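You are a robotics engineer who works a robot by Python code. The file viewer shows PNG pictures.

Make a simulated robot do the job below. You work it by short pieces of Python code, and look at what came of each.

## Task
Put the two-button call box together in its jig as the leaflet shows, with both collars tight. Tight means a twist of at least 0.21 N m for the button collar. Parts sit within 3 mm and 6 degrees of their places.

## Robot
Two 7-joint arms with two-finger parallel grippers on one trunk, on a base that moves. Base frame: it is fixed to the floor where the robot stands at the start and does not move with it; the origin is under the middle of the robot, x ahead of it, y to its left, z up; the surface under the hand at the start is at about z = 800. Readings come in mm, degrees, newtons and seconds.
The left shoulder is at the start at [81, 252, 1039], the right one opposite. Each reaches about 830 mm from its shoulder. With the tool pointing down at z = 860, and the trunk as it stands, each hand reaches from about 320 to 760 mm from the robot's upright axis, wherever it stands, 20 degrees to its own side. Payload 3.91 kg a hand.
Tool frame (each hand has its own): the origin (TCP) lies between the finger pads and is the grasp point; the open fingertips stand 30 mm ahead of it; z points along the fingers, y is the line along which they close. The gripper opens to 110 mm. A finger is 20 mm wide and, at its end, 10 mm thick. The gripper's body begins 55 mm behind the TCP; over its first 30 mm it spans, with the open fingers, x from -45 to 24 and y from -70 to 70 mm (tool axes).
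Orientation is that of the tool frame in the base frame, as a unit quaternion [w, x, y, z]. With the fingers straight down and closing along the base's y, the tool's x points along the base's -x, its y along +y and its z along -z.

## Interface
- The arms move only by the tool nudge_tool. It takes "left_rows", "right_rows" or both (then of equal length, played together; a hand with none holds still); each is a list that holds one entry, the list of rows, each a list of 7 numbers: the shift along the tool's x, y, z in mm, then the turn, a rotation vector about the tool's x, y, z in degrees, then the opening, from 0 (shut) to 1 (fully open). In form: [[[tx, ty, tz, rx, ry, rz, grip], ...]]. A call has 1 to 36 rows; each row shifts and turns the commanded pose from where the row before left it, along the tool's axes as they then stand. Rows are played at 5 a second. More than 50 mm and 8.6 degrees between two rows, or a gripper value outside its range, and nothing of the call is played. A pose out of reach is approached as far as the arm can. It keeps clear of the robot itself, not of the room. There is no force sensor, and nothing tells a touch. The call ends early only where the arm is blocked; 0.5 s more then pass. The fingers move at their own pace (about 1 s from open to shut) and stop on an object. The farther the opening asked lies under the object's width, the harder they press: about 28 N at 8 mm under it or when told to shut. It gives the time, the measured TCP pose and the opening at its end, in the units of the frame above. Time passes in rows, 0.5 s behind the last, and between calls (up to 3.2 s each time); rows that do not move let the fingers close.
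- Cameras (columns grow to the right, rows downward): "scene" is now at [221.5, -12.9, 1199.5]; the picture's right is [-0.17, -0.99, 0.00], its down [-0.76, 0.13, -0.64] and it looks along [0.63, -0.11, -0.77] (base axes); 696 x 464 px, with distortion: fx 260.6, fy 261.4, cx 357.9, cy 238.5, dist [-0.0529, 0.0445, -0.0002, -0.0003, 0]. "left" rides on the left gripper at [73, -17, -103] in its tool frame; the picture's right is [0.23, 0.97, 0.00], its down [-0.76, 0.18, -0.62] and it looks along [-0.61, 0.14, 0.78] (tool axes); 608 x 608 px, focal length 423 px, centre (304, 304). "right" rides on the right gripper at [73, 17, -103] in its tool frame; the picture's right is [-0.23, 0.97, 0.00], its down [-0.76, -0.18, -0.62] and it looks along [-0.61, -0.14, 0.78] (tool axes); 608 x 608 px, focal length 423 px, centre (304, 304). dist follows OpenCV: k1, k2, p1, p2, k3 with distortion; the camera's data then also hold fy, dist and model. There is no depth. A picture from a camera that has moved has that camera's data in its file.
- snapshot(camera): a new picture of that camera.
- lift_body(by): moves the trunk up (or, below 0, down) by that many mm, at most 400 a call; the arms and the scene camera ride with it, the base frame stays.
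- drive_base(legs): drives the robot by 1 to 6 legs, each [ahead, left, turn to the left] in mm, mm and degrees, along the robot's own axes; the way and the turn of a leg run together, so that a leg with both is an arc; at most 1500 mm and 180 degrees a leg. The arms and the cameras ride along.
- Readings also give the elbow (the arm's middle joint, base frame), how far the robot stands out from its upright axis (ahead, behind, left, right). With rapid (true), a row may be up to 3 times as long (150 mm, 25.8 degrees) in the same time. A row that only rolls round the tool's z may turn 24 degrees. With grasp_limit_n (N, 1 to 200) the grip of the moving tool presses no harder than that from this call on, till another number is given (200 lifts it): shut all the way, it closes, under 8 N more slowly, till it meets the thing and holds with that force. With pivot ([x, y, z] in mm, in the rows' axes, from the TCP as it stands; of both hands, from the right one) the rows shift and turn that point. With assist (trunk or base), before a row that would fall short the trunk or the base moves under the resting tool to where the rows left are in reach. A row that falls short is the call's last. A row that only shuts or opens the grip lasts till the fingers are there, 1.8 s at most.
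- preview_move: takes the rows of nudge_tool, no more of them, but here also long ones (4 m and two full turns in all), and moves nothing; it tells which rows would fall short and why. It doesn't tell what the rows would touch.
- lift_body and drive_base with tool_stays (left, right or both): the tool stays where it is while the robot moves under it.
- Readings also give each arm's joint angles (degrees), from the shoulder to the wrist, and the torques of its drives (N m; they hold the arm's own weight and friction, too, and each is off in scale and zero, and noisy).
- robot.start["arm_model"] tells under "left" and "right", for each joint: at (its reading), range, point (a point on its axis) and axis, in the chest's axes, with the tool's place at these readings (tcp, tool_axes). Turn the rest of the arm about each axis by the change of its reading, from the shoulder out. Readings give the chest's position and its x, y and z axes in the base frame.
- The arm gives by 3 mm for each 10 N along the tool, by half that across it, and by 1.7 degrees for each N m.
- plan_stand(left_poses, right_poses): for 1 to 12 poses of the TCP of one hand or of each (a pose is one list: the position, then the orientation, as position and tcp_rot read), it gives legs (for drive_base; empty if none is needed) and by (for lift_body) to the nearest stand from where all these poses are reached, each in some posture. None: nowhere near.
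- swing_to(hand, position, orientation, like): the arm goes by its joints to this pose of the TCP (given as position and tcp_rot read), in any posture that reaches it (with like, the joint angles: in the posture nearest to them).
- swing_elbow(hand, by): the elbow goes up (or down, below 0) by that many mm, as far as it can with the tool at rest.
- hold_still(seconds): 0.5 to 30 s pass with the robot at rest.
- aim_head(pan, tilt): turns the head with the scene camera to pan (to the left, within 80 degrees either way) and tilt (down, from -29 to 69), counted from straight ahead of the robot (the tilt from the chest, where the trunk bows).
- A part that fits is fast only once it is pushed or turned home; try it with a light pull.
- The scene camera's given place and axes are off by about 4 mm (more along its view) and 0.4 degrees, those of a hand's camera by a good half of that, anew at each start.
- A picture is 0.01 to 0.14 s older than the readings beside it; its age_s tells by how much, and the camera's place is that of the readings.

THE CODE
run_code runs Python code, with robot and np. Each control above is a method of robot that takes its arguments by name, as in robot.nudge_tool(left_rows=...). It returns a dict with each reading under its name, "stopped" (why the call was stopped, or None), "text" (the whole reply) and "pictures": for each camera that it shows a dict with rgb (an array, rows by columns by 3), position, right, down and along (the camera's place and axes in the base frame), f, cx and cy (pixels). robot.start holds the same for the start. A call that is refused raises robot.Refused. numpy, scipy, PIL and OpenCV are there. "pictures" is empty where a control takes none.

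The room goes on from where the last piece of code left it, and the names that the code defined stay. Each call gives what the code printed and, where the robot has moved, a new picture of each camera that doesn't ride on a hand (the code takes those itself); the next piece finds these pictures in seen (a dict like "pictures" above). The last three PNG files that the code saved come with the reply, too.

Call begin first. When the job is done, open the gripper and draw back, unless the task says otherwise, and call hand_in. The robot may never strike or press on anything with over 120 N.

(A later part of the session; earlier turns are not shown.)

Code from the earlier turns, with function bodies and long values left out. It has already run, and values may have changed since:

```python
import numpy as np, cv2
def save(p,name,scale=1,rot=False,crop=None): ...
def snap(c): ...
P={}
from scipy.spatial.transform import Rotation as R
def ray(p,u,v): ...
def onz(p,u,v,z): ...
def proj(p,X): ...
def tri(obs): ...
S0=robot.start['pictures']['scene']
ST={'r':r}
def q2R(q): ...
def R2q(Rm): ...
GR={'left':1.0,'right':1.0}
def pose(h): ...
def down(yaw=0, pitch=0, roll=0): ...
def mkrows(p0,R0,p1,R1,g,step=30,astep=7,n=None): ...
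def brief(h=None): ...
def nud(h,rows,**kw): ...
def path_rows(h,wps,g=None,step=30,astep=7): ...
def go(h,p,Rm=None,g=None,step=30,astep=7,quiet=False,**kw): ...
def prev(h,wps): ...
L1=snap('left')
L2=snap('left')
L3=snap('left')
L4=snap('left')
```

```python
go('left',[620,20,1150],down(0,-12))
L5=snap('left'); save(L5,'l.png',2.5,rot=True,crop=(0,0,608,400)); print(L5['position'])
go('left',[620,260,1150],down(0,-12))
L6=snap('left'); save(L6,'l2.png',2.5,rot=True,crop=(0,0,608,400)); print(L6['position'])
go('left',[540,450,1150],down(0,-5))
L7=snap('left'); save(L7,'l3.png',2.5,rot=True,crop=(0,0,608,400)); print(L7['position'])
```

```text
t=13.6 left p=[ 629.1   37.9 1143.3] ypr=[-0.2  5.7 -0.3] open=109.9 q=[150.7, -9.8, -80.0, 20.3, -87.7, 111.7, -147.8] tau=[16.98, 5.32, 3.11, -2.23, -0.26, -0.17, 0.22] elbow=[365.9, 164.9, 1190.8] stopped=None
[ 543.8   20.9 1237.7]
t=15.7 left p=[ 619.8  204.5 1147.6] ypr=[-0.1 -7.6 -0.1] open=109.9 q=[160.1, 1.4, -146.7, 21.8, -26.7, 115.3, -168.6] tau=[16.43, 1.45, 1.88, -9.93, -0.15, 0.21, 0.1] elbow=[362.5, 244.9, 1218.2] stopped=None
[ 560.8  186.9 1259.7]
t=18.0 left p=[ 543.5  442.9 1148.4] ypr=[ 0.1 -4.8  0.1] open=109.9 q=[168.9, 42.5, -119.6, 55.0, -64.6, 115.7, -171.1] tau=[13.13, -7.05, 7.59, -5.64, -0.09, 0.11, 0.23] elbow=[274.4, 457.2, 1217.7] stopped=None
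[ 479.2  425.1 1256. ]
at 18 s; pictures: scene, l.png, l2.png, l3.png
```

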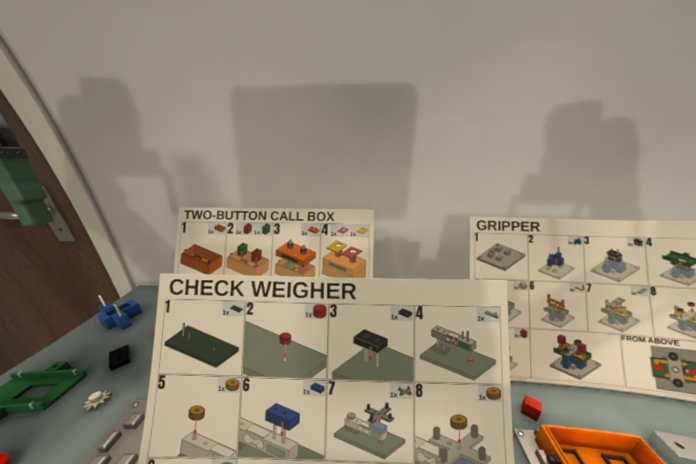

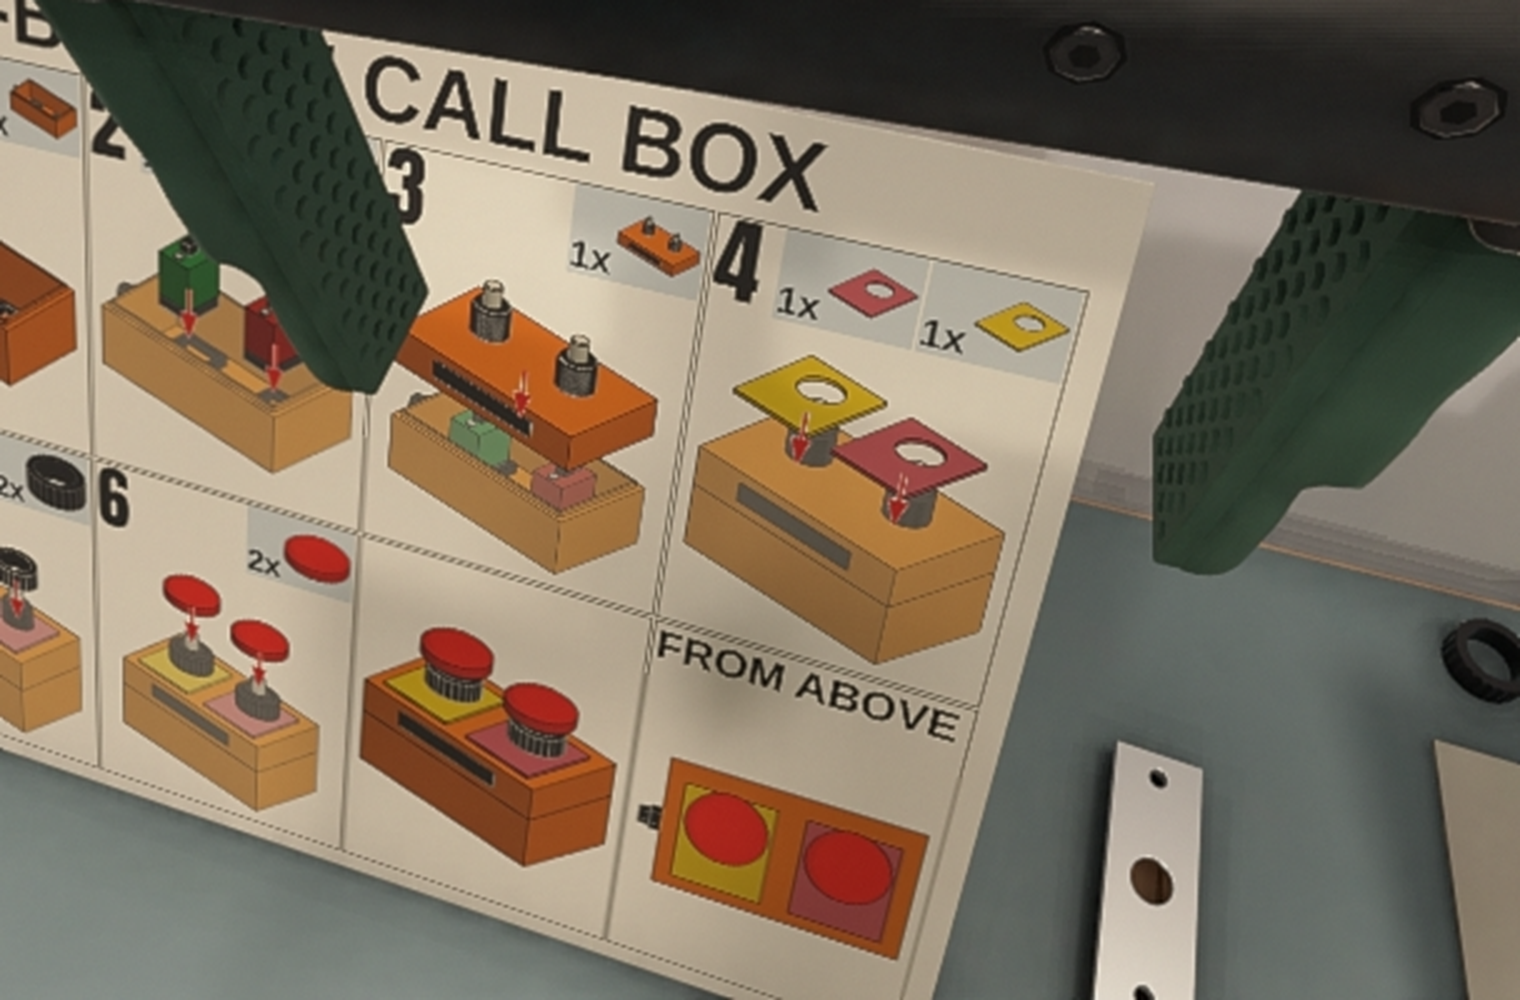

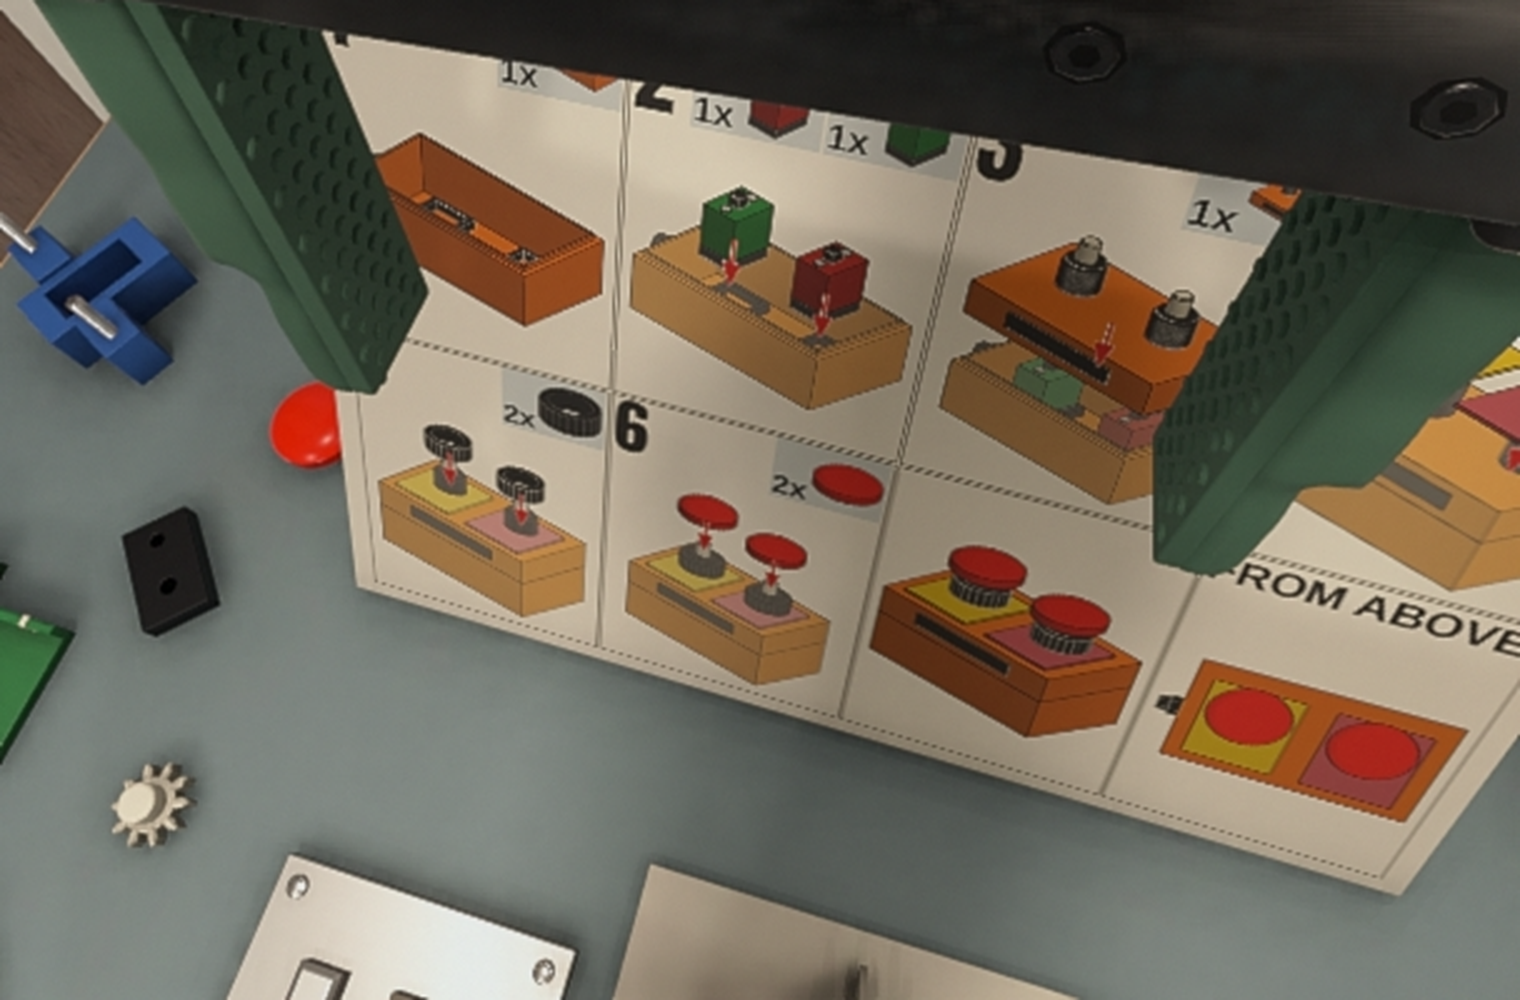

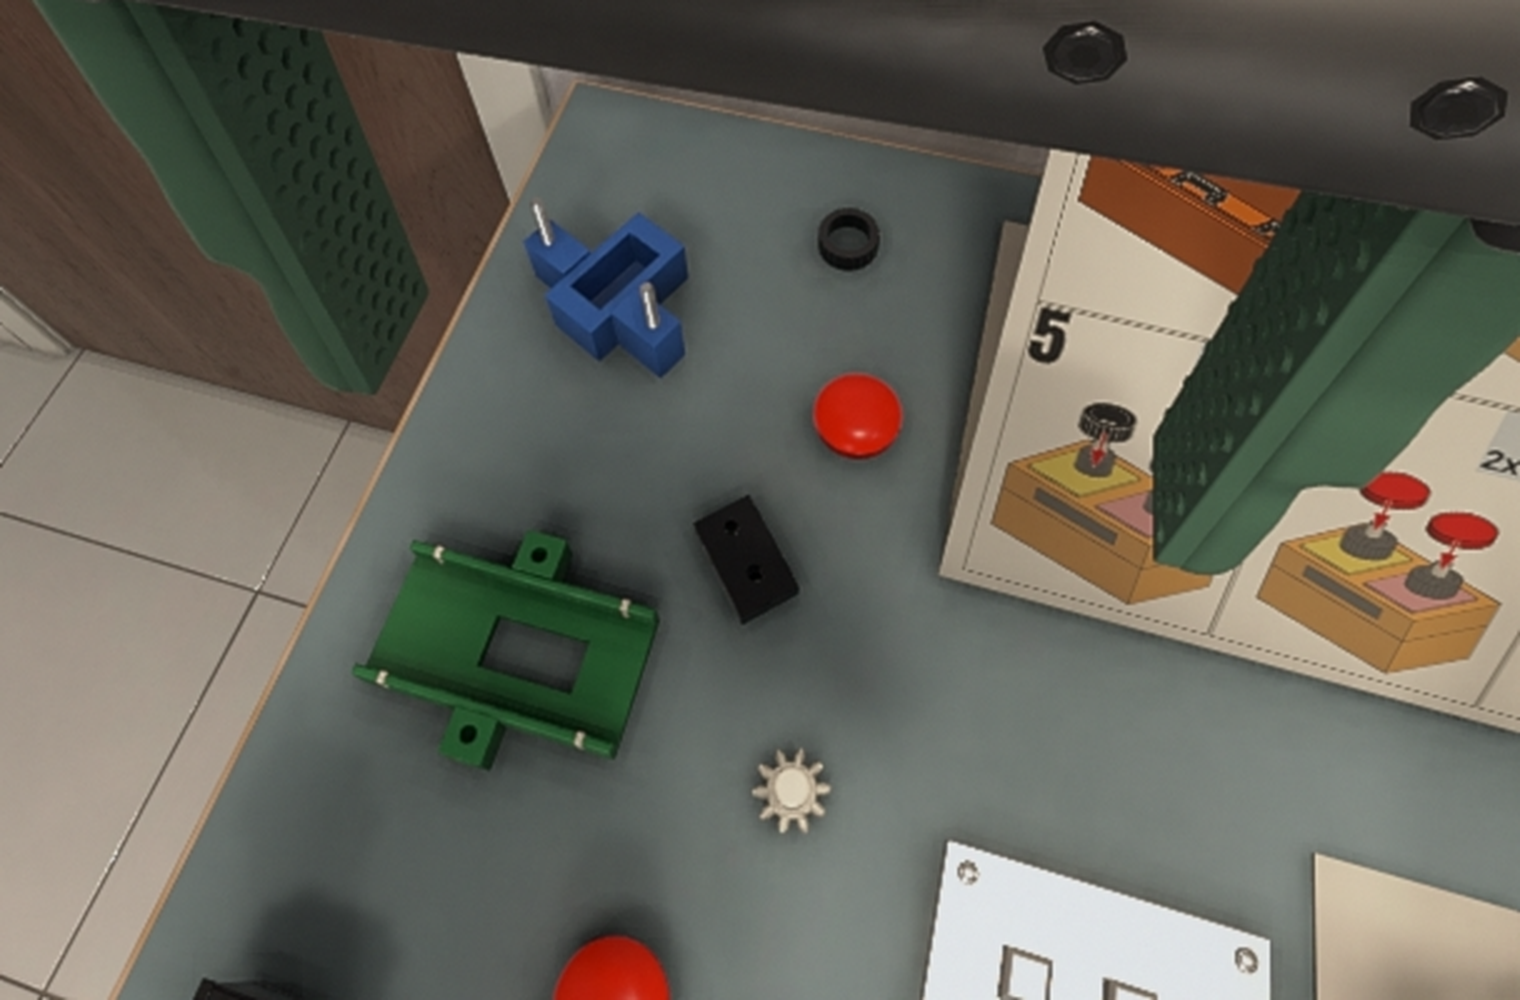

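```python
def uv(x,y,s=2.5,H=400): return 608-x/s, H-y/s
print('collarA',onz(L7,*uv(848,238),808))
print('capA',onz(L7,*uv(858,415),810))
print('capB',onz(L7,*uv(612,990),810))
print('collarB',onz(L5,*uv(1485,660),808))
print('leaf bl',onz(L7,*uv(940,577),800),onz(L6,*uv(358,587),800),'br',onz(L6,*uv(1400,893),800),'foot',onz(L7,*uv(1002,222),800))
print('table corner',onz(L7,*uv(577,83),800),onz(L7,*uv(118,995),800))
print('gripper leaflet foot',onz(L5,*uv(1435,741),800))
print(ST['r']['text'])
prev('right',[([420,-450,1150],down(0,0))])
prev('right',[([420,-450,1150],down(0,0)),([450,-700,1150],down(0,0))])
```

```text
collarA [781.6 458.3 808. ]
capA [685.4 436.  810. ]
capB [455.1 480.6 810. ]
collarB [ 789.9 -245.8  808. ]
leaf bl [623.8 389.  800. ] [624.2 390.8 800. ] br [605.9 -29.4 800. ] foot [814.2 382.3 800. ]
table corner [860.  631.7 800. ] [413.2 652.2 800. ]
gripper leaflet foot [ 754.1 -222.6  800. ]
time_s: 18.0
left_position: [543.5, 442.9, 1148.4]
left_tcp_rot: [-0.042, -0.001, 0.999, 0.001]
left_opening: 109.9
left_joint angles: [168.9, 42.5, -119.6, 55.0, -64.6, 115.7, -171.1]
left_joint torques: [13.13, -7.05, 7.59, -5.64, -0.09, 0.11, 0.23]
left_elbow: [274.4, 457.2, 1217.7]
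left hand out of reach, approached as far as the arm can: row 9 (row 9: joint 1, 6, 7 at its end (1 is at the shoulder); short by 10.0 mm and 0.0 degrees)
right_position: [323.2, -420.3, 1152.8]
right_tcp_rot: [0.001, -0.001, 1.0, 0.001]
right_opening: 110.3
right_joint angles: [47.7, 120.1, 21.0, 108.5, 132.1, -110.2, 28.2]
right_joint torques: [5.05, 11.91, 5.72, -3.58, -0.05, -0.02, 0.07]
right_elbow: [67.2, -534.9, 1217.5]
left joints allow a turn about the tool's z of: [0.0, -340.0]
trunk travel left (down, up): [-300.0, 214.0]
robot x, y, heading: [-2.3, -2.8, 0.1]
stands out: [605.0, 315.0, 533.0, 614.0]
chest position: [63.6, -0.5, 1051.0]
chest axes: [[0.8332, 0.0001, -0.553], [0.0001, 1.0, 0.0002], [0.553, -0.0002, 0.8332]]
head pan, tilt: [0.0, 25.1]
every row is in reach
right hand would fall short: row 9 (row 9: joint 6 at its end (1 is at the shoulder); short by 14.0 mm and 0.0 degrees; the last pose is in reach with the trunk moved by 50.0 mm; with assist the robot looks for a place from which the rows are in reach)
at 18 s; pictures: scene
```

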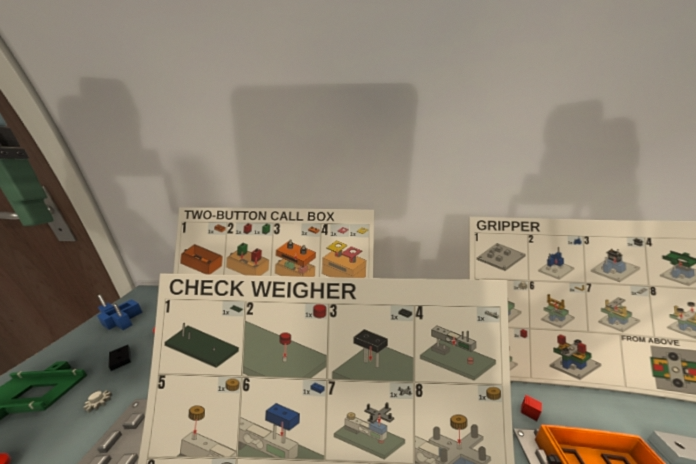

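```python
def nud(h,rows,**kw):
    r=robot.nudge_tool(**{h+'_rows':[rows]},**kw); ST['r']=r; GR[h]=rows[-1][6]
    if r['stopped']: print('STOPPED',r['stopped'])
    for l in r['text'].split('\n'):
        if 'reach' in l or 'short' in l or 'block' in l: print('!!',l)
    return r
r=robot.lift_body(by=200); ST['r']=r; print(r['text'])
ST['r']=robot.aim_head(pan=-35,tilt=50)
S1=snap('scene'); save(S1,'s.png',2)
R1=snap('right'); save(R1,'r.png',2.5,rot=True,crop=(0,0,608,400))
L8=snap('left'); save(L8,'l.png',2.5,rot=True,crop=(0,0,608,400))
```

```text
time_s: 21.0
left_position: [418.0, 441.9, 1515.0]
left_tcp_rot: [0.137, 0.0, 0.991, -0.001]
left_opening: 109.9
left_joint angles: [167.2, 40.5, -121.8, 52.3, -63.1, 115.2, -172.8]
left_joint torques: [10.37, -9.21, 6.54, -5.61, -0.11, -0.15, 0.08]
left_elbow: [142.4, 449.0, 1484.9]
right_position: [325.2, -421.1, 1352.0]
right_tcp_rot: [-0.003, 0.001, 1.0, 0.0]
right_opening: 110.3
right_joint angles: [12.6, 128.3, 21.0, 99.7, 132.6, -101.6, 21.0]
right_joint torques: [8.39, 11.27, 6.51, -4.1, -0.07, -0.06, 0.06]
right_elbow: [42.9, -507.6, 1463.1]
trunk travel left (down, up): [-500.0, 14.0]
robot x, y, heading: [-2.1, -2.8, 0.1]
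stands out: [446.0, 280.0, 525.0, 585.0]
chest position: [-1.1, -0.6, 1250.4]
chest axes: [[0.981, 0.0, -0.194], [0.0, 1.0, 0.0], [0.194, 0.0, 0.981]]
head pan, tilt: [0.0, 25.1]
the left hand was carried 125.0 mm aside
at 22 s; pictures: scene, s.png, r.png, l.png
```

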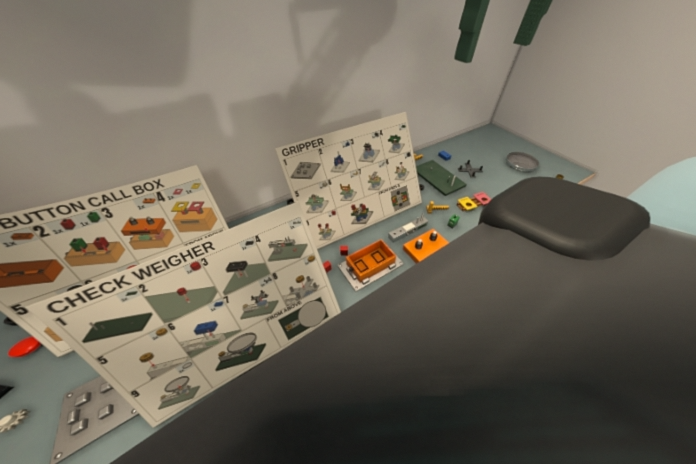

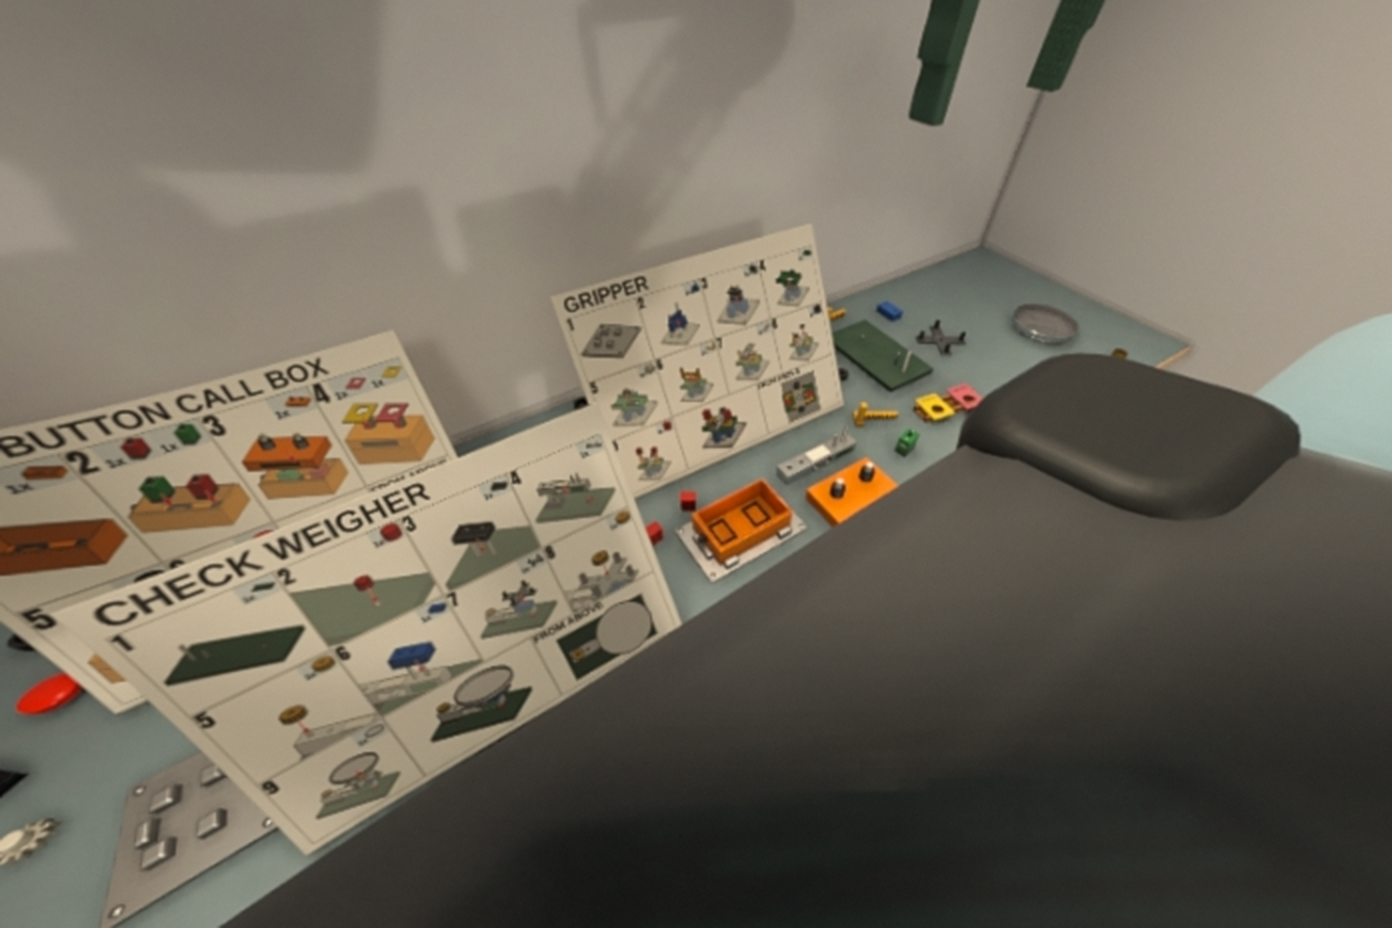

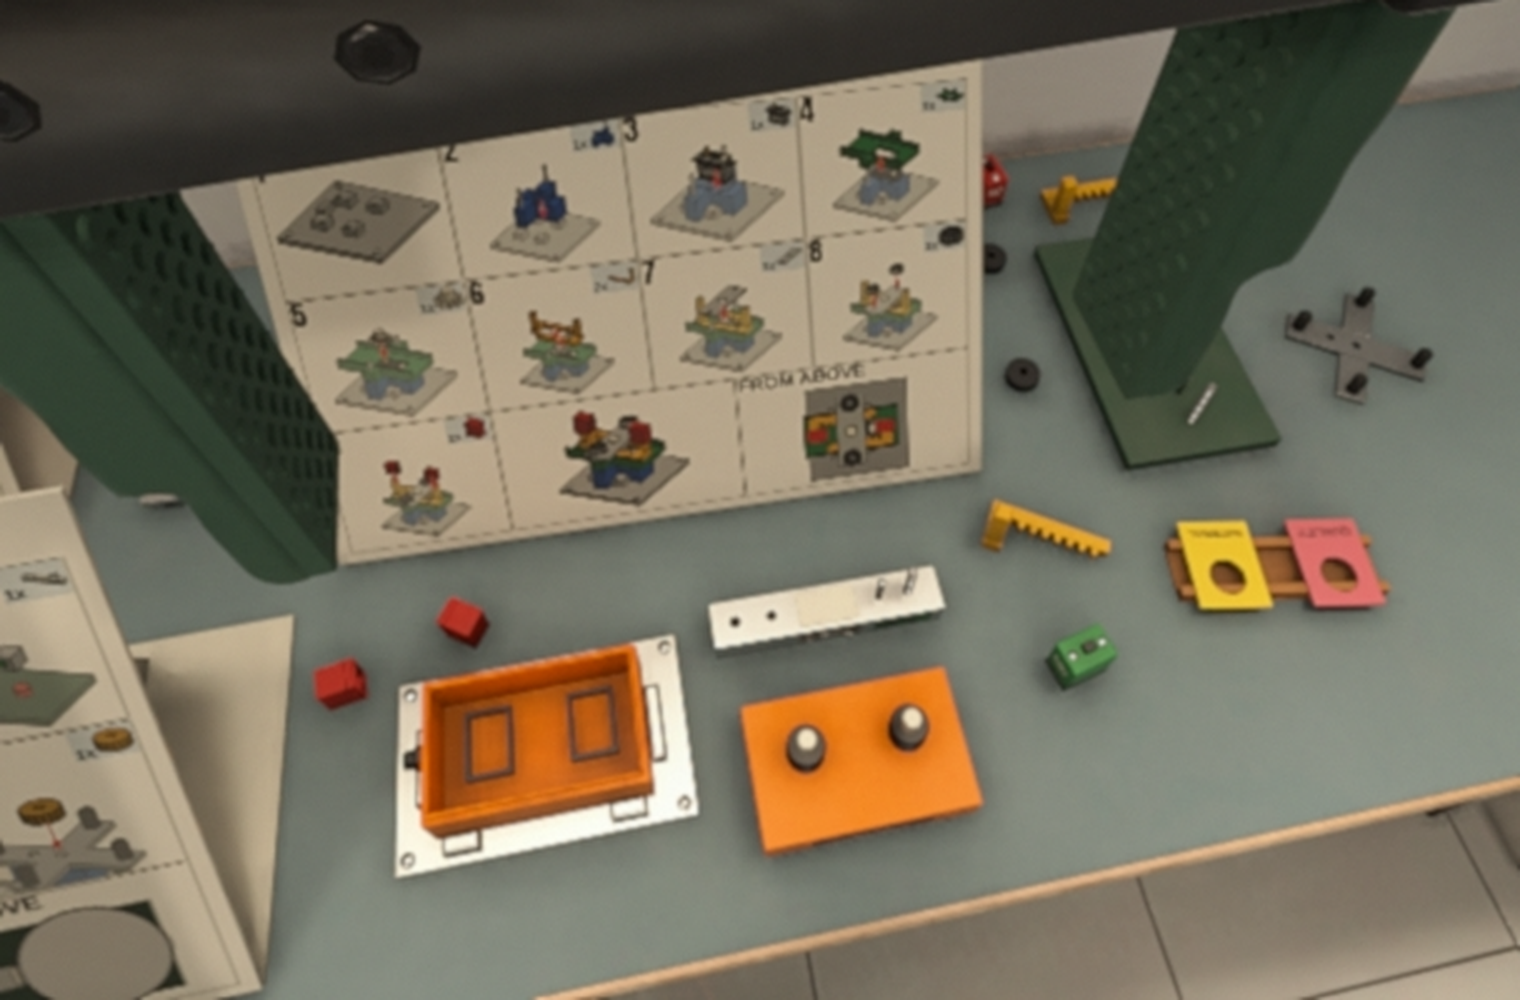

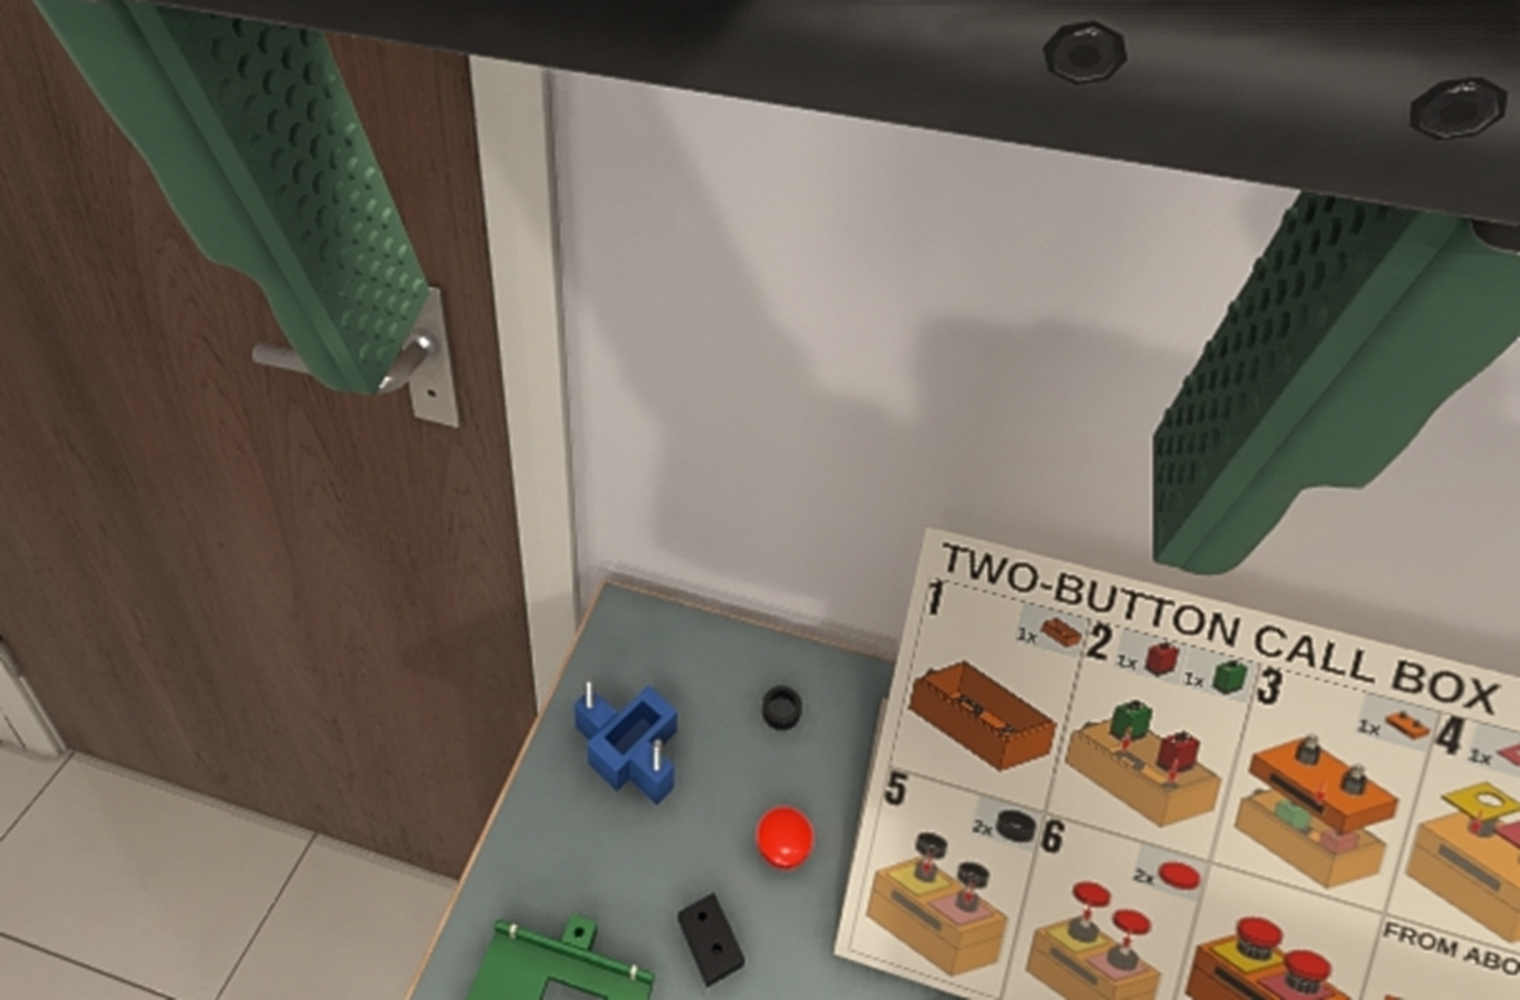

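```python
for n,(x,y,z) in dict(red=(990,178,825),green=(1087,648,835),yel=(1227,575,815),pink=(1338,573,815),lid1=(806,740,850),lid2=(911,717,850),gl_bl=(340,565,800),gl_br=(982,470,800),cwfoot=(293,615,800),cwbr=(263,987,800),e1=(540,995,800),e2=(1519,780,800),back=(1500,85,800),j1=(397,877,803),j2=(697,813,803),j3=(676,636,803),j4=(400,684,803)).items():
    print(n,onz(R1,*uv(x,y),z))
print('corner',onz(S1,985/2,245/2,800),onz(S1,1190/2,347/2,800))
print('gl top',tri([(S1,551/2,295/2),(S0,857/2,107/2),(P[0],353/2,211/2)]),tri([(S1,811/2,225/2),(S0,1362/2,63/2),(P[0],712/2,130/2)]))
print('cb top',tri([(S1,393/2,331/2),(S0,635/2,102/2),(L4,*uv(1170,390))]))
print('legs',onz(S0,380/2,860/2,0),onz(S0,1290/2,730/2,0),onz(P[1],615/2,685/2,0),onz(P[0],945/2,520/2,0))
ST['r']=robot.aim_head(pan=-80,tilt=35)
S2=snap('scene'); save(S2,'s.png',1.5)
ST['r']=robot.aim_head(pan=80,tilt=35)
S3=snap('scene'); save(S3,'s2.png',1.5)
```

```text
red [ 757.5 -708.8  825. ]
green [ 396.9 -628.9  835. ]
yel [ 423.  -738.5  815. ]
pink [ 408.7 -805.8  815. ]
lid1 [ 382.7 -458.6  850. ]
lid2 [ 381.  -516.4  850. ]
gl_bl [ 560.6 -201.1  800. ]
gl_br [ 530.3 -621.3  800. ]
cwfoot [ 534.5 -173.3  800. ]
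cwbr [ 343.5 -166.2  800. ]
e1 [ 308.5 -302.4  800. ]
e2 [ 282.7 -848.   800. ]
back [  779.4 -1204.7   800. ]
j1 [ 376.8 -233.9  803. ]
j2 [ 370.5 -395.1  803. ]
j3 [ 467.5 -401.   803. ]
j4 [ 476.9 -237.5  803. ]
corner [  766.  -1351.5   800. ] [  260.3 -1319.1   800. ]
gl top (array([ 718. , -218.9, 1063. ]), [0.1591311195588058, 0.6708587752601121, 0.5711359105255486]) (array([ 674.8, -625.9, 1065.2]), [0.3420710521024897, 0.8852441099495311, 0.6164240621590561])
cb top (array([ 761.9,  -30.3, 1060.2]), [0.4724921526607215, 2.1150111864505705, 5.173699563738353])
legs [390.5 595.3   0. ] [  315.2 -1259.6     0. ] [401.7 592.4   0. ] [  321.4 -1300.      0. ]
at 27 s; pictures: scene, s.png, s2.png
```

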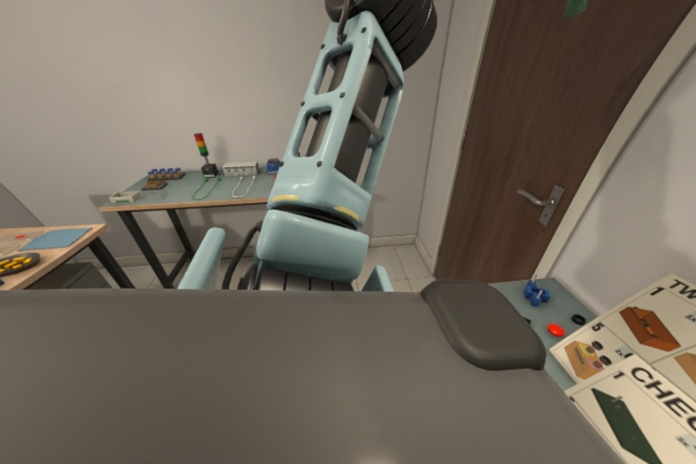

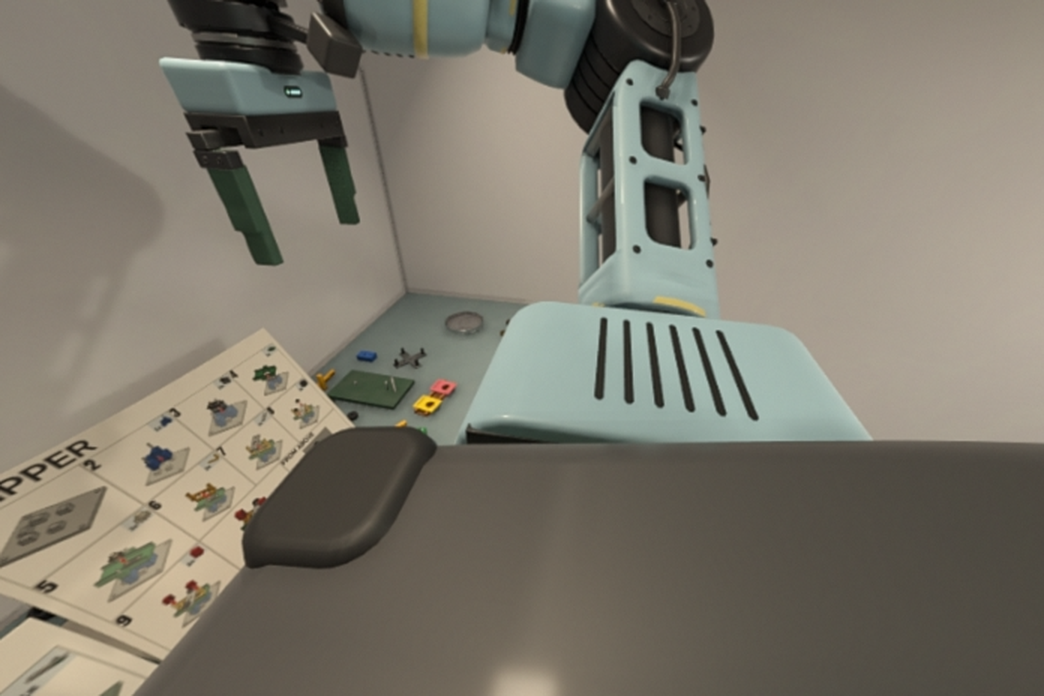

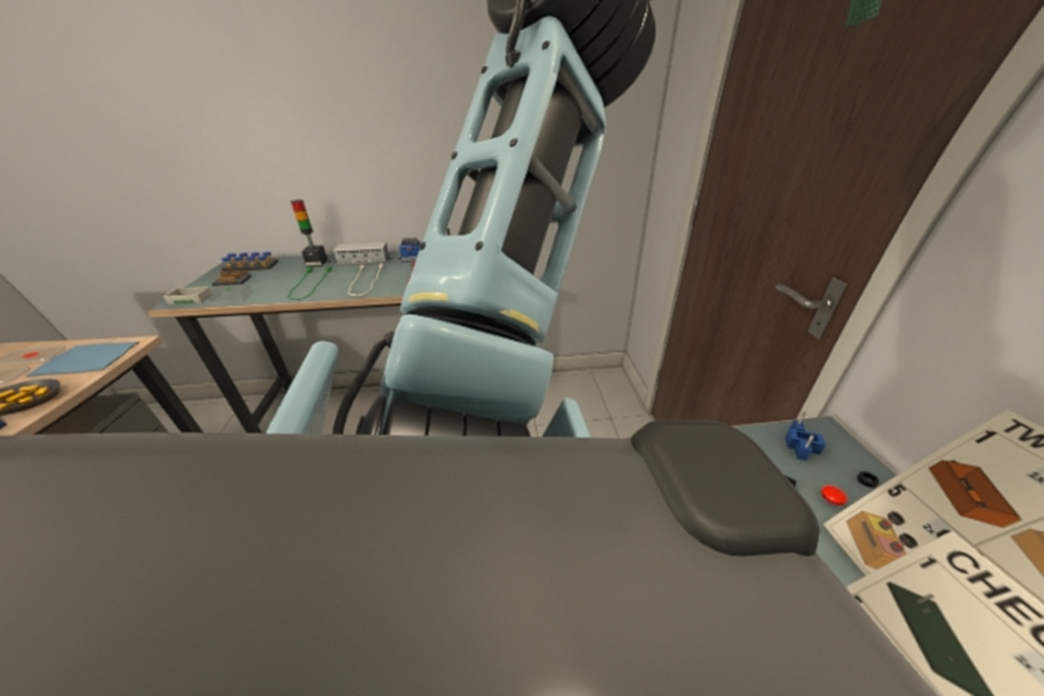

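```python
r=robot.drive_base(legs=[[0,0,-2.7],[0,-400,0]]); ST['r']=r; print(r['text'])
ST['r']=robot.aim_head(pan=0,tilt=50)
R2=snap('right'); save(R2,'r.png',2.5,rot=True,crop=(0,0,608,400))
L9=snap('left'); save(L9,'l.png',2.5,rot=True,crop=(0,0,608,400))
```

```text
time_s: 31.1
left_position: [416.9, 18.1, 1517.4]
left_tcp_rot: [0.141, 0.023, 0.99, -0.004]
left_opening: 109.9
left_joint angles: [167.3, 40.5, -121.7, 52.2, -63.1, 115.2, -172.8]
left_joint torques: [9.79, -8.49, 6.04, -5.14, -0.13, -0.26, 0.13]
left_elbow: [140.6, 35.3, 1484.6]
right_position: [283.9, -840.4, 1351.5]
right_tcp_rot: [0.0, 0.023, 1.0, 0.001]
right_opening: 110.3
right_joint angles: [12.8, 128.2, 21.1, 99.7, 132.6, -101.7, 21.0]
right_joint torques: [7.87, 11.47, 6.26, -3.66, -0.05, 0.01, 0.05]
right_elbow: [-7.8, -910.1, 1462.4]
trunk travel left (down, up): [-498.0, 16.0]
robot x, y, heading: [-17.9, -404.9, -2.6]
stands out: [443.0, 280.0, 524.0, 586.0]
chest position: [-21.4, -403.3, 1249.8]
chest axes: [[0.9803, -0.0465, -0.1922], [0.0475, 0.9989, 0.0006], [0.192, -0.0097, 0.9814]]
head pan, tilt: [80.0, 35.0]
at 33 s; pictures: scene, r.png, l.png
```

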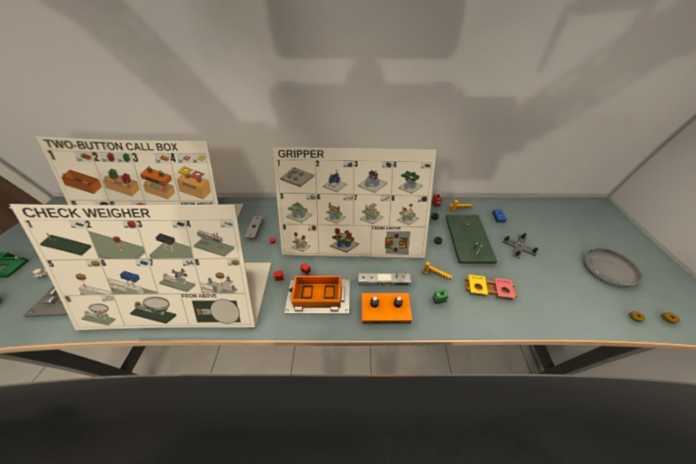

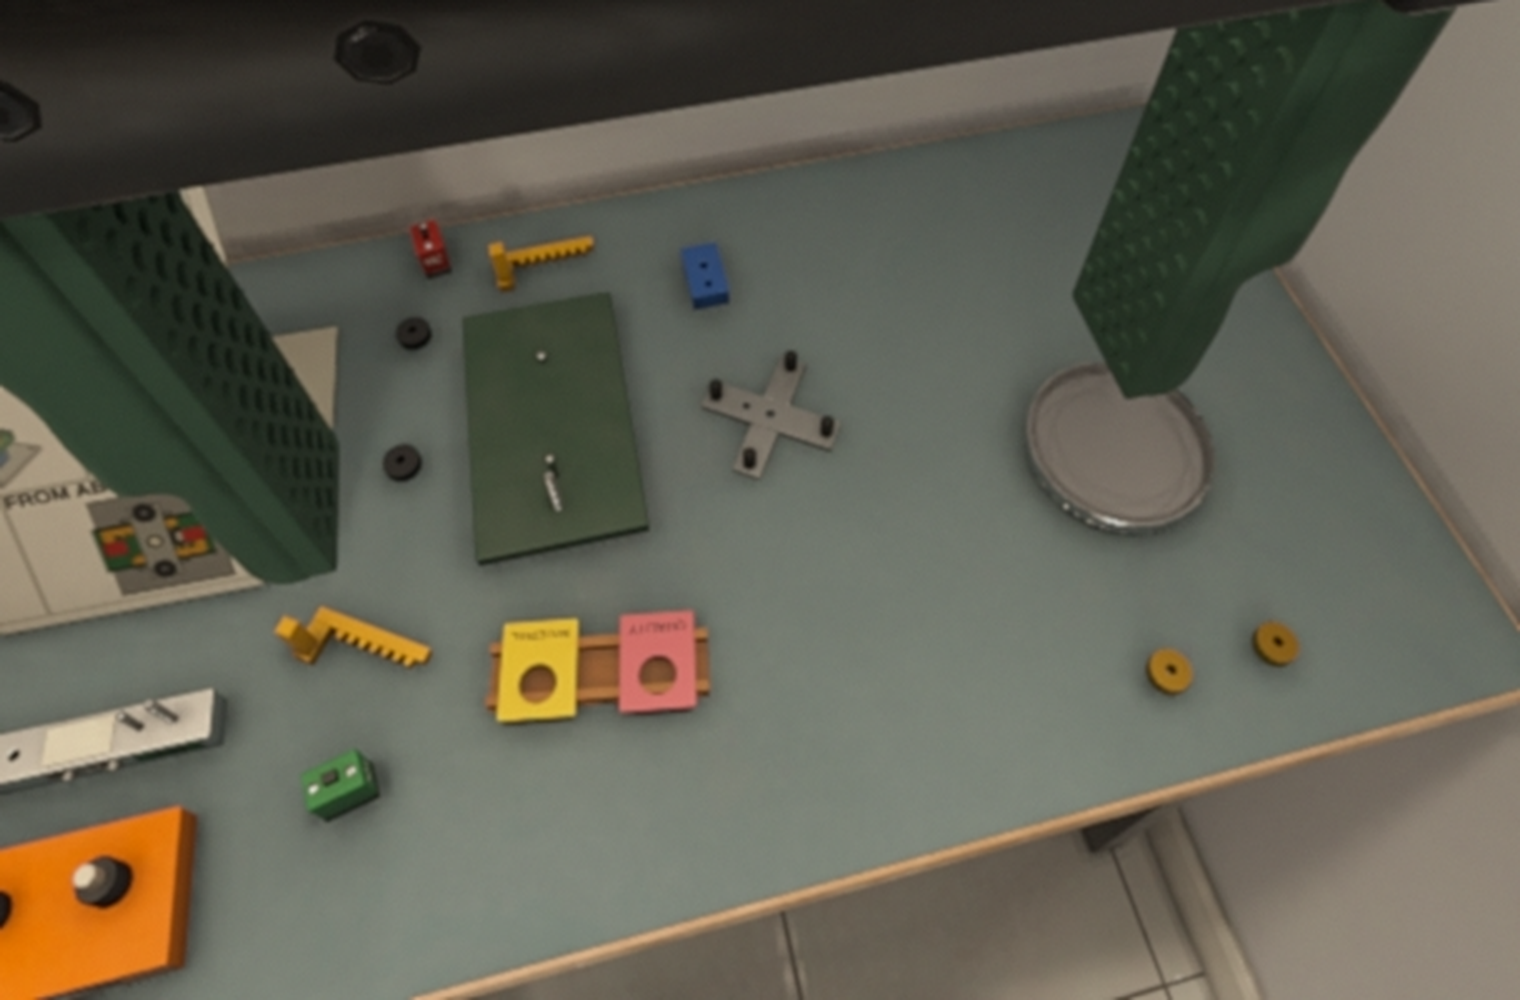

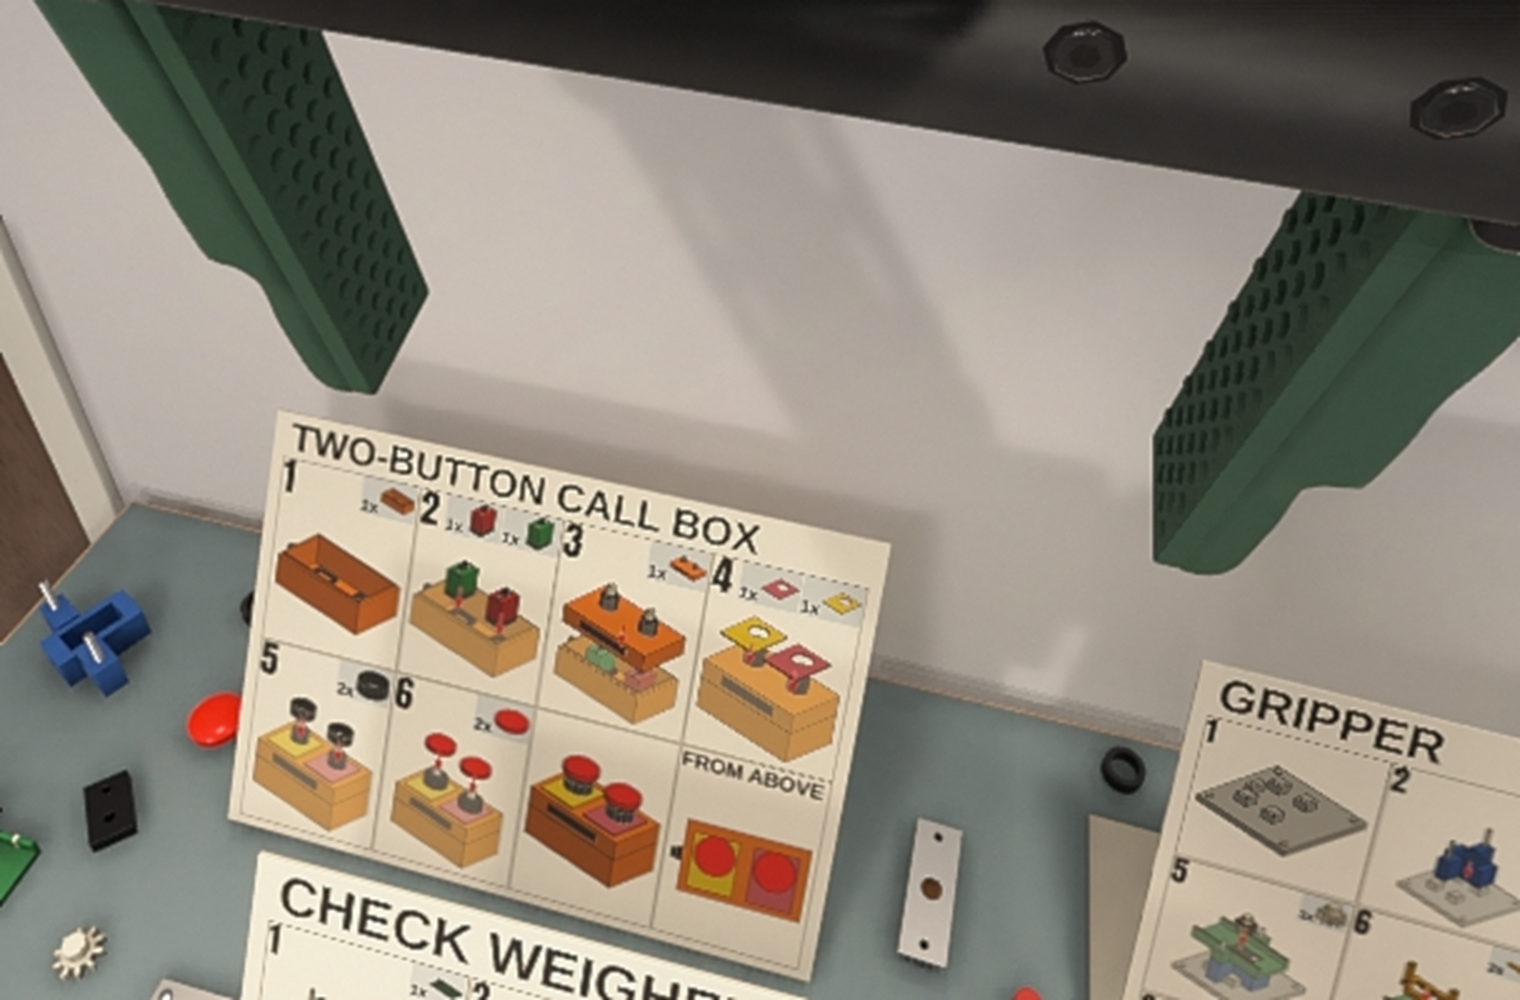

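```python
S4=seen['scene']
def T(n,obs):
    X,e=tri(obs); print(n,X,np.array(e)); return X
T('collarB',[(L5,*uv(1485,655)),(L9,*uv(1123,767))])
T('gl foot',[(L5,*uv(1435,741)),(L9,*uv(1088,815))])
T('table corner',[(L7,*uv(577,83)),(L8,*uv(607,581)),(L9,*uv(135,503))])
T('cb bl',[(L7,*uv(940,577)),(L6,*uv(358,587)),(L8,*uv(836,953)),(L9,*uv(229,819))])
T('cb tl',[(L8,*uv(927,527)),(L9,*uv(278,410)),(L3,*uv(122,158))])
T('cb tr',[(L5,*uv(1152,182)),(L9,*uv(890,544)),(S4,206,140)])
T('gl tl',[(L9,*uv(1204,660)),(S4,274,148),(S0,857/2,107/2)])
T('gl tr',[(R1,*uv(980,60)),(S4,436,148),(S0,1362/2,63/2)])
T('cw tr',[(R1,*uv(66,488)),(S4,233,204),(S0,918/2,226/2)])
T('green',[(R1,*uv(1089,645)),(R2,*uv(331,777))])
T('yel hole',[(R1,*uv(1227,575)),(R2,*uv(538,682))])
T('pink hole',[(R1,*uv(1338,573)),(R2,*uv(658,674))])
T('red',[(R2,*uv(428,236)),(S4,437,196)])
T('green plate corner',[(R1,*uv(1278,441)),(R2,*uv(648,529))])
print(onz(R2,*uv(230,263),800),onz(R2,*uv(1140,105),800),onz(L9,*uv(880,682),800),onz(L9,*uv(1170,748),800))
print(onz(R2,*uv(337,327),802))
AM=robot.start['arm_model']
def chest(r=None):
    r=r or ST['r']; return np.array(r['chest position']),np.array(r['chest axes']).T
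def fk(h,q,ch=None):
    m=AM[h];Rm=np.eye(3);t=np.zeros(3);pts=[];axs=[]
    for i in range(7):
        a=np.array(m['axis'][i]);a/=np.linalg.norm(a);p=np.array(m['point'][i])
        pts.append(Rm@p+t);axs.append(Rm@a)
        Ri=R.from_rotvec(a*np.radians(q[i]-m['at'][i])).as_matrix()
        t=t+Rm@(p-Ri@p);Rm=Rm@Ri
    tcp=Rm@np.array(m['tcp'])+t;Rt=Rm@np.array(m['tool_axes']).T
    c,C=ch if ch is not None else chest()
    return C@tcp+c,C@Rt,np.array(pts)@C.T+c,np.array(axs)@C.T
for h in ['left','right']:
    a=fk(h,ST['r'][h+'_joint angles']);print(a[0],pose(h)[0]);print(a[2]);print((R.from_matrix(a[1]).inv()*pose(h)[1]).as_rotvec(degrees=True))
```

```text
collarB [ 796.1 -250.6  801. ] [0.2 0.1]
gl foot [ 751.1 -219.6  804.9] [0.7 0.4]
table corner [866.6 634.1 792. ] [0.9 0.5 0.3]
cb bl [623.5 388.7 802.2] [0.6 1.  0.5 0.6]
cb tl [ 773.8  381.6 1061.7] [0.2 0.4 1.1]
cb tr [ 747.2  -34.6 1069.2] [1.9 0.8 0.2]
gl tl [ 711.6 -218.3 1062.8] [0.8 0.7 0.9]
gl tr [ 664.3 -623.7 1066.4] [10.   4.9  6.1]
cw tr [ 492.1 -174.6 1066.2] [2.7 1.3 0.3]
green [ 398.3 -631.9  831.5] [0.5 0.5]
yel hole [ 425.  -743.   806.1] [0.3 0.3]
pink hole [ 410.6 -812.   805. ] [0.4 0.4]
red [ 764.6 -712.8  831.4] [1.2 0.7]
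green plate corner [ 502.8 -825.3  801.6] [0.7 0.8]
[ 803.7 -558.   800. ] [  769.  -1325.3   800. ] [828.1 -58.4 800. ] [ 820.3 -289.9  800. ]
[ 718.  -636.6  802. ]
[ 417.6   17.9 1516.9] [ 417.3   19.  1517.5]
[[   7.  -221.8 1245.7]
 [  10.4 -151.9 1245.7]
 [  44.   -88.6 1315.1]
 [ 142.8   38.8 1486. ]
 [ 210.9   51.7 1561.8]
 [ 364.9   20.7 1699.5]
 [ 380.2   20.  1646.6]]
[-0.  -0.1 -0.1]
[ 284.6 -838.  1352.9] [ 284.4 -839.9 1352.1]
[[ -10.2 -585.4 1245.7]
 [ -13.6 -655.4 1245.7]
 [ -19.2 -733.6 1307.5]
 [  -4.1 -910.5 1461.2]
 [  90.3 -902.5 1500.8]
 [ 284.5 -838.1 1542.9]
 [ 284.5 -838.1 1488. ]]
[ 0.  0. -0.]
at 33 s; pictures: none, as the robot has not moved
```

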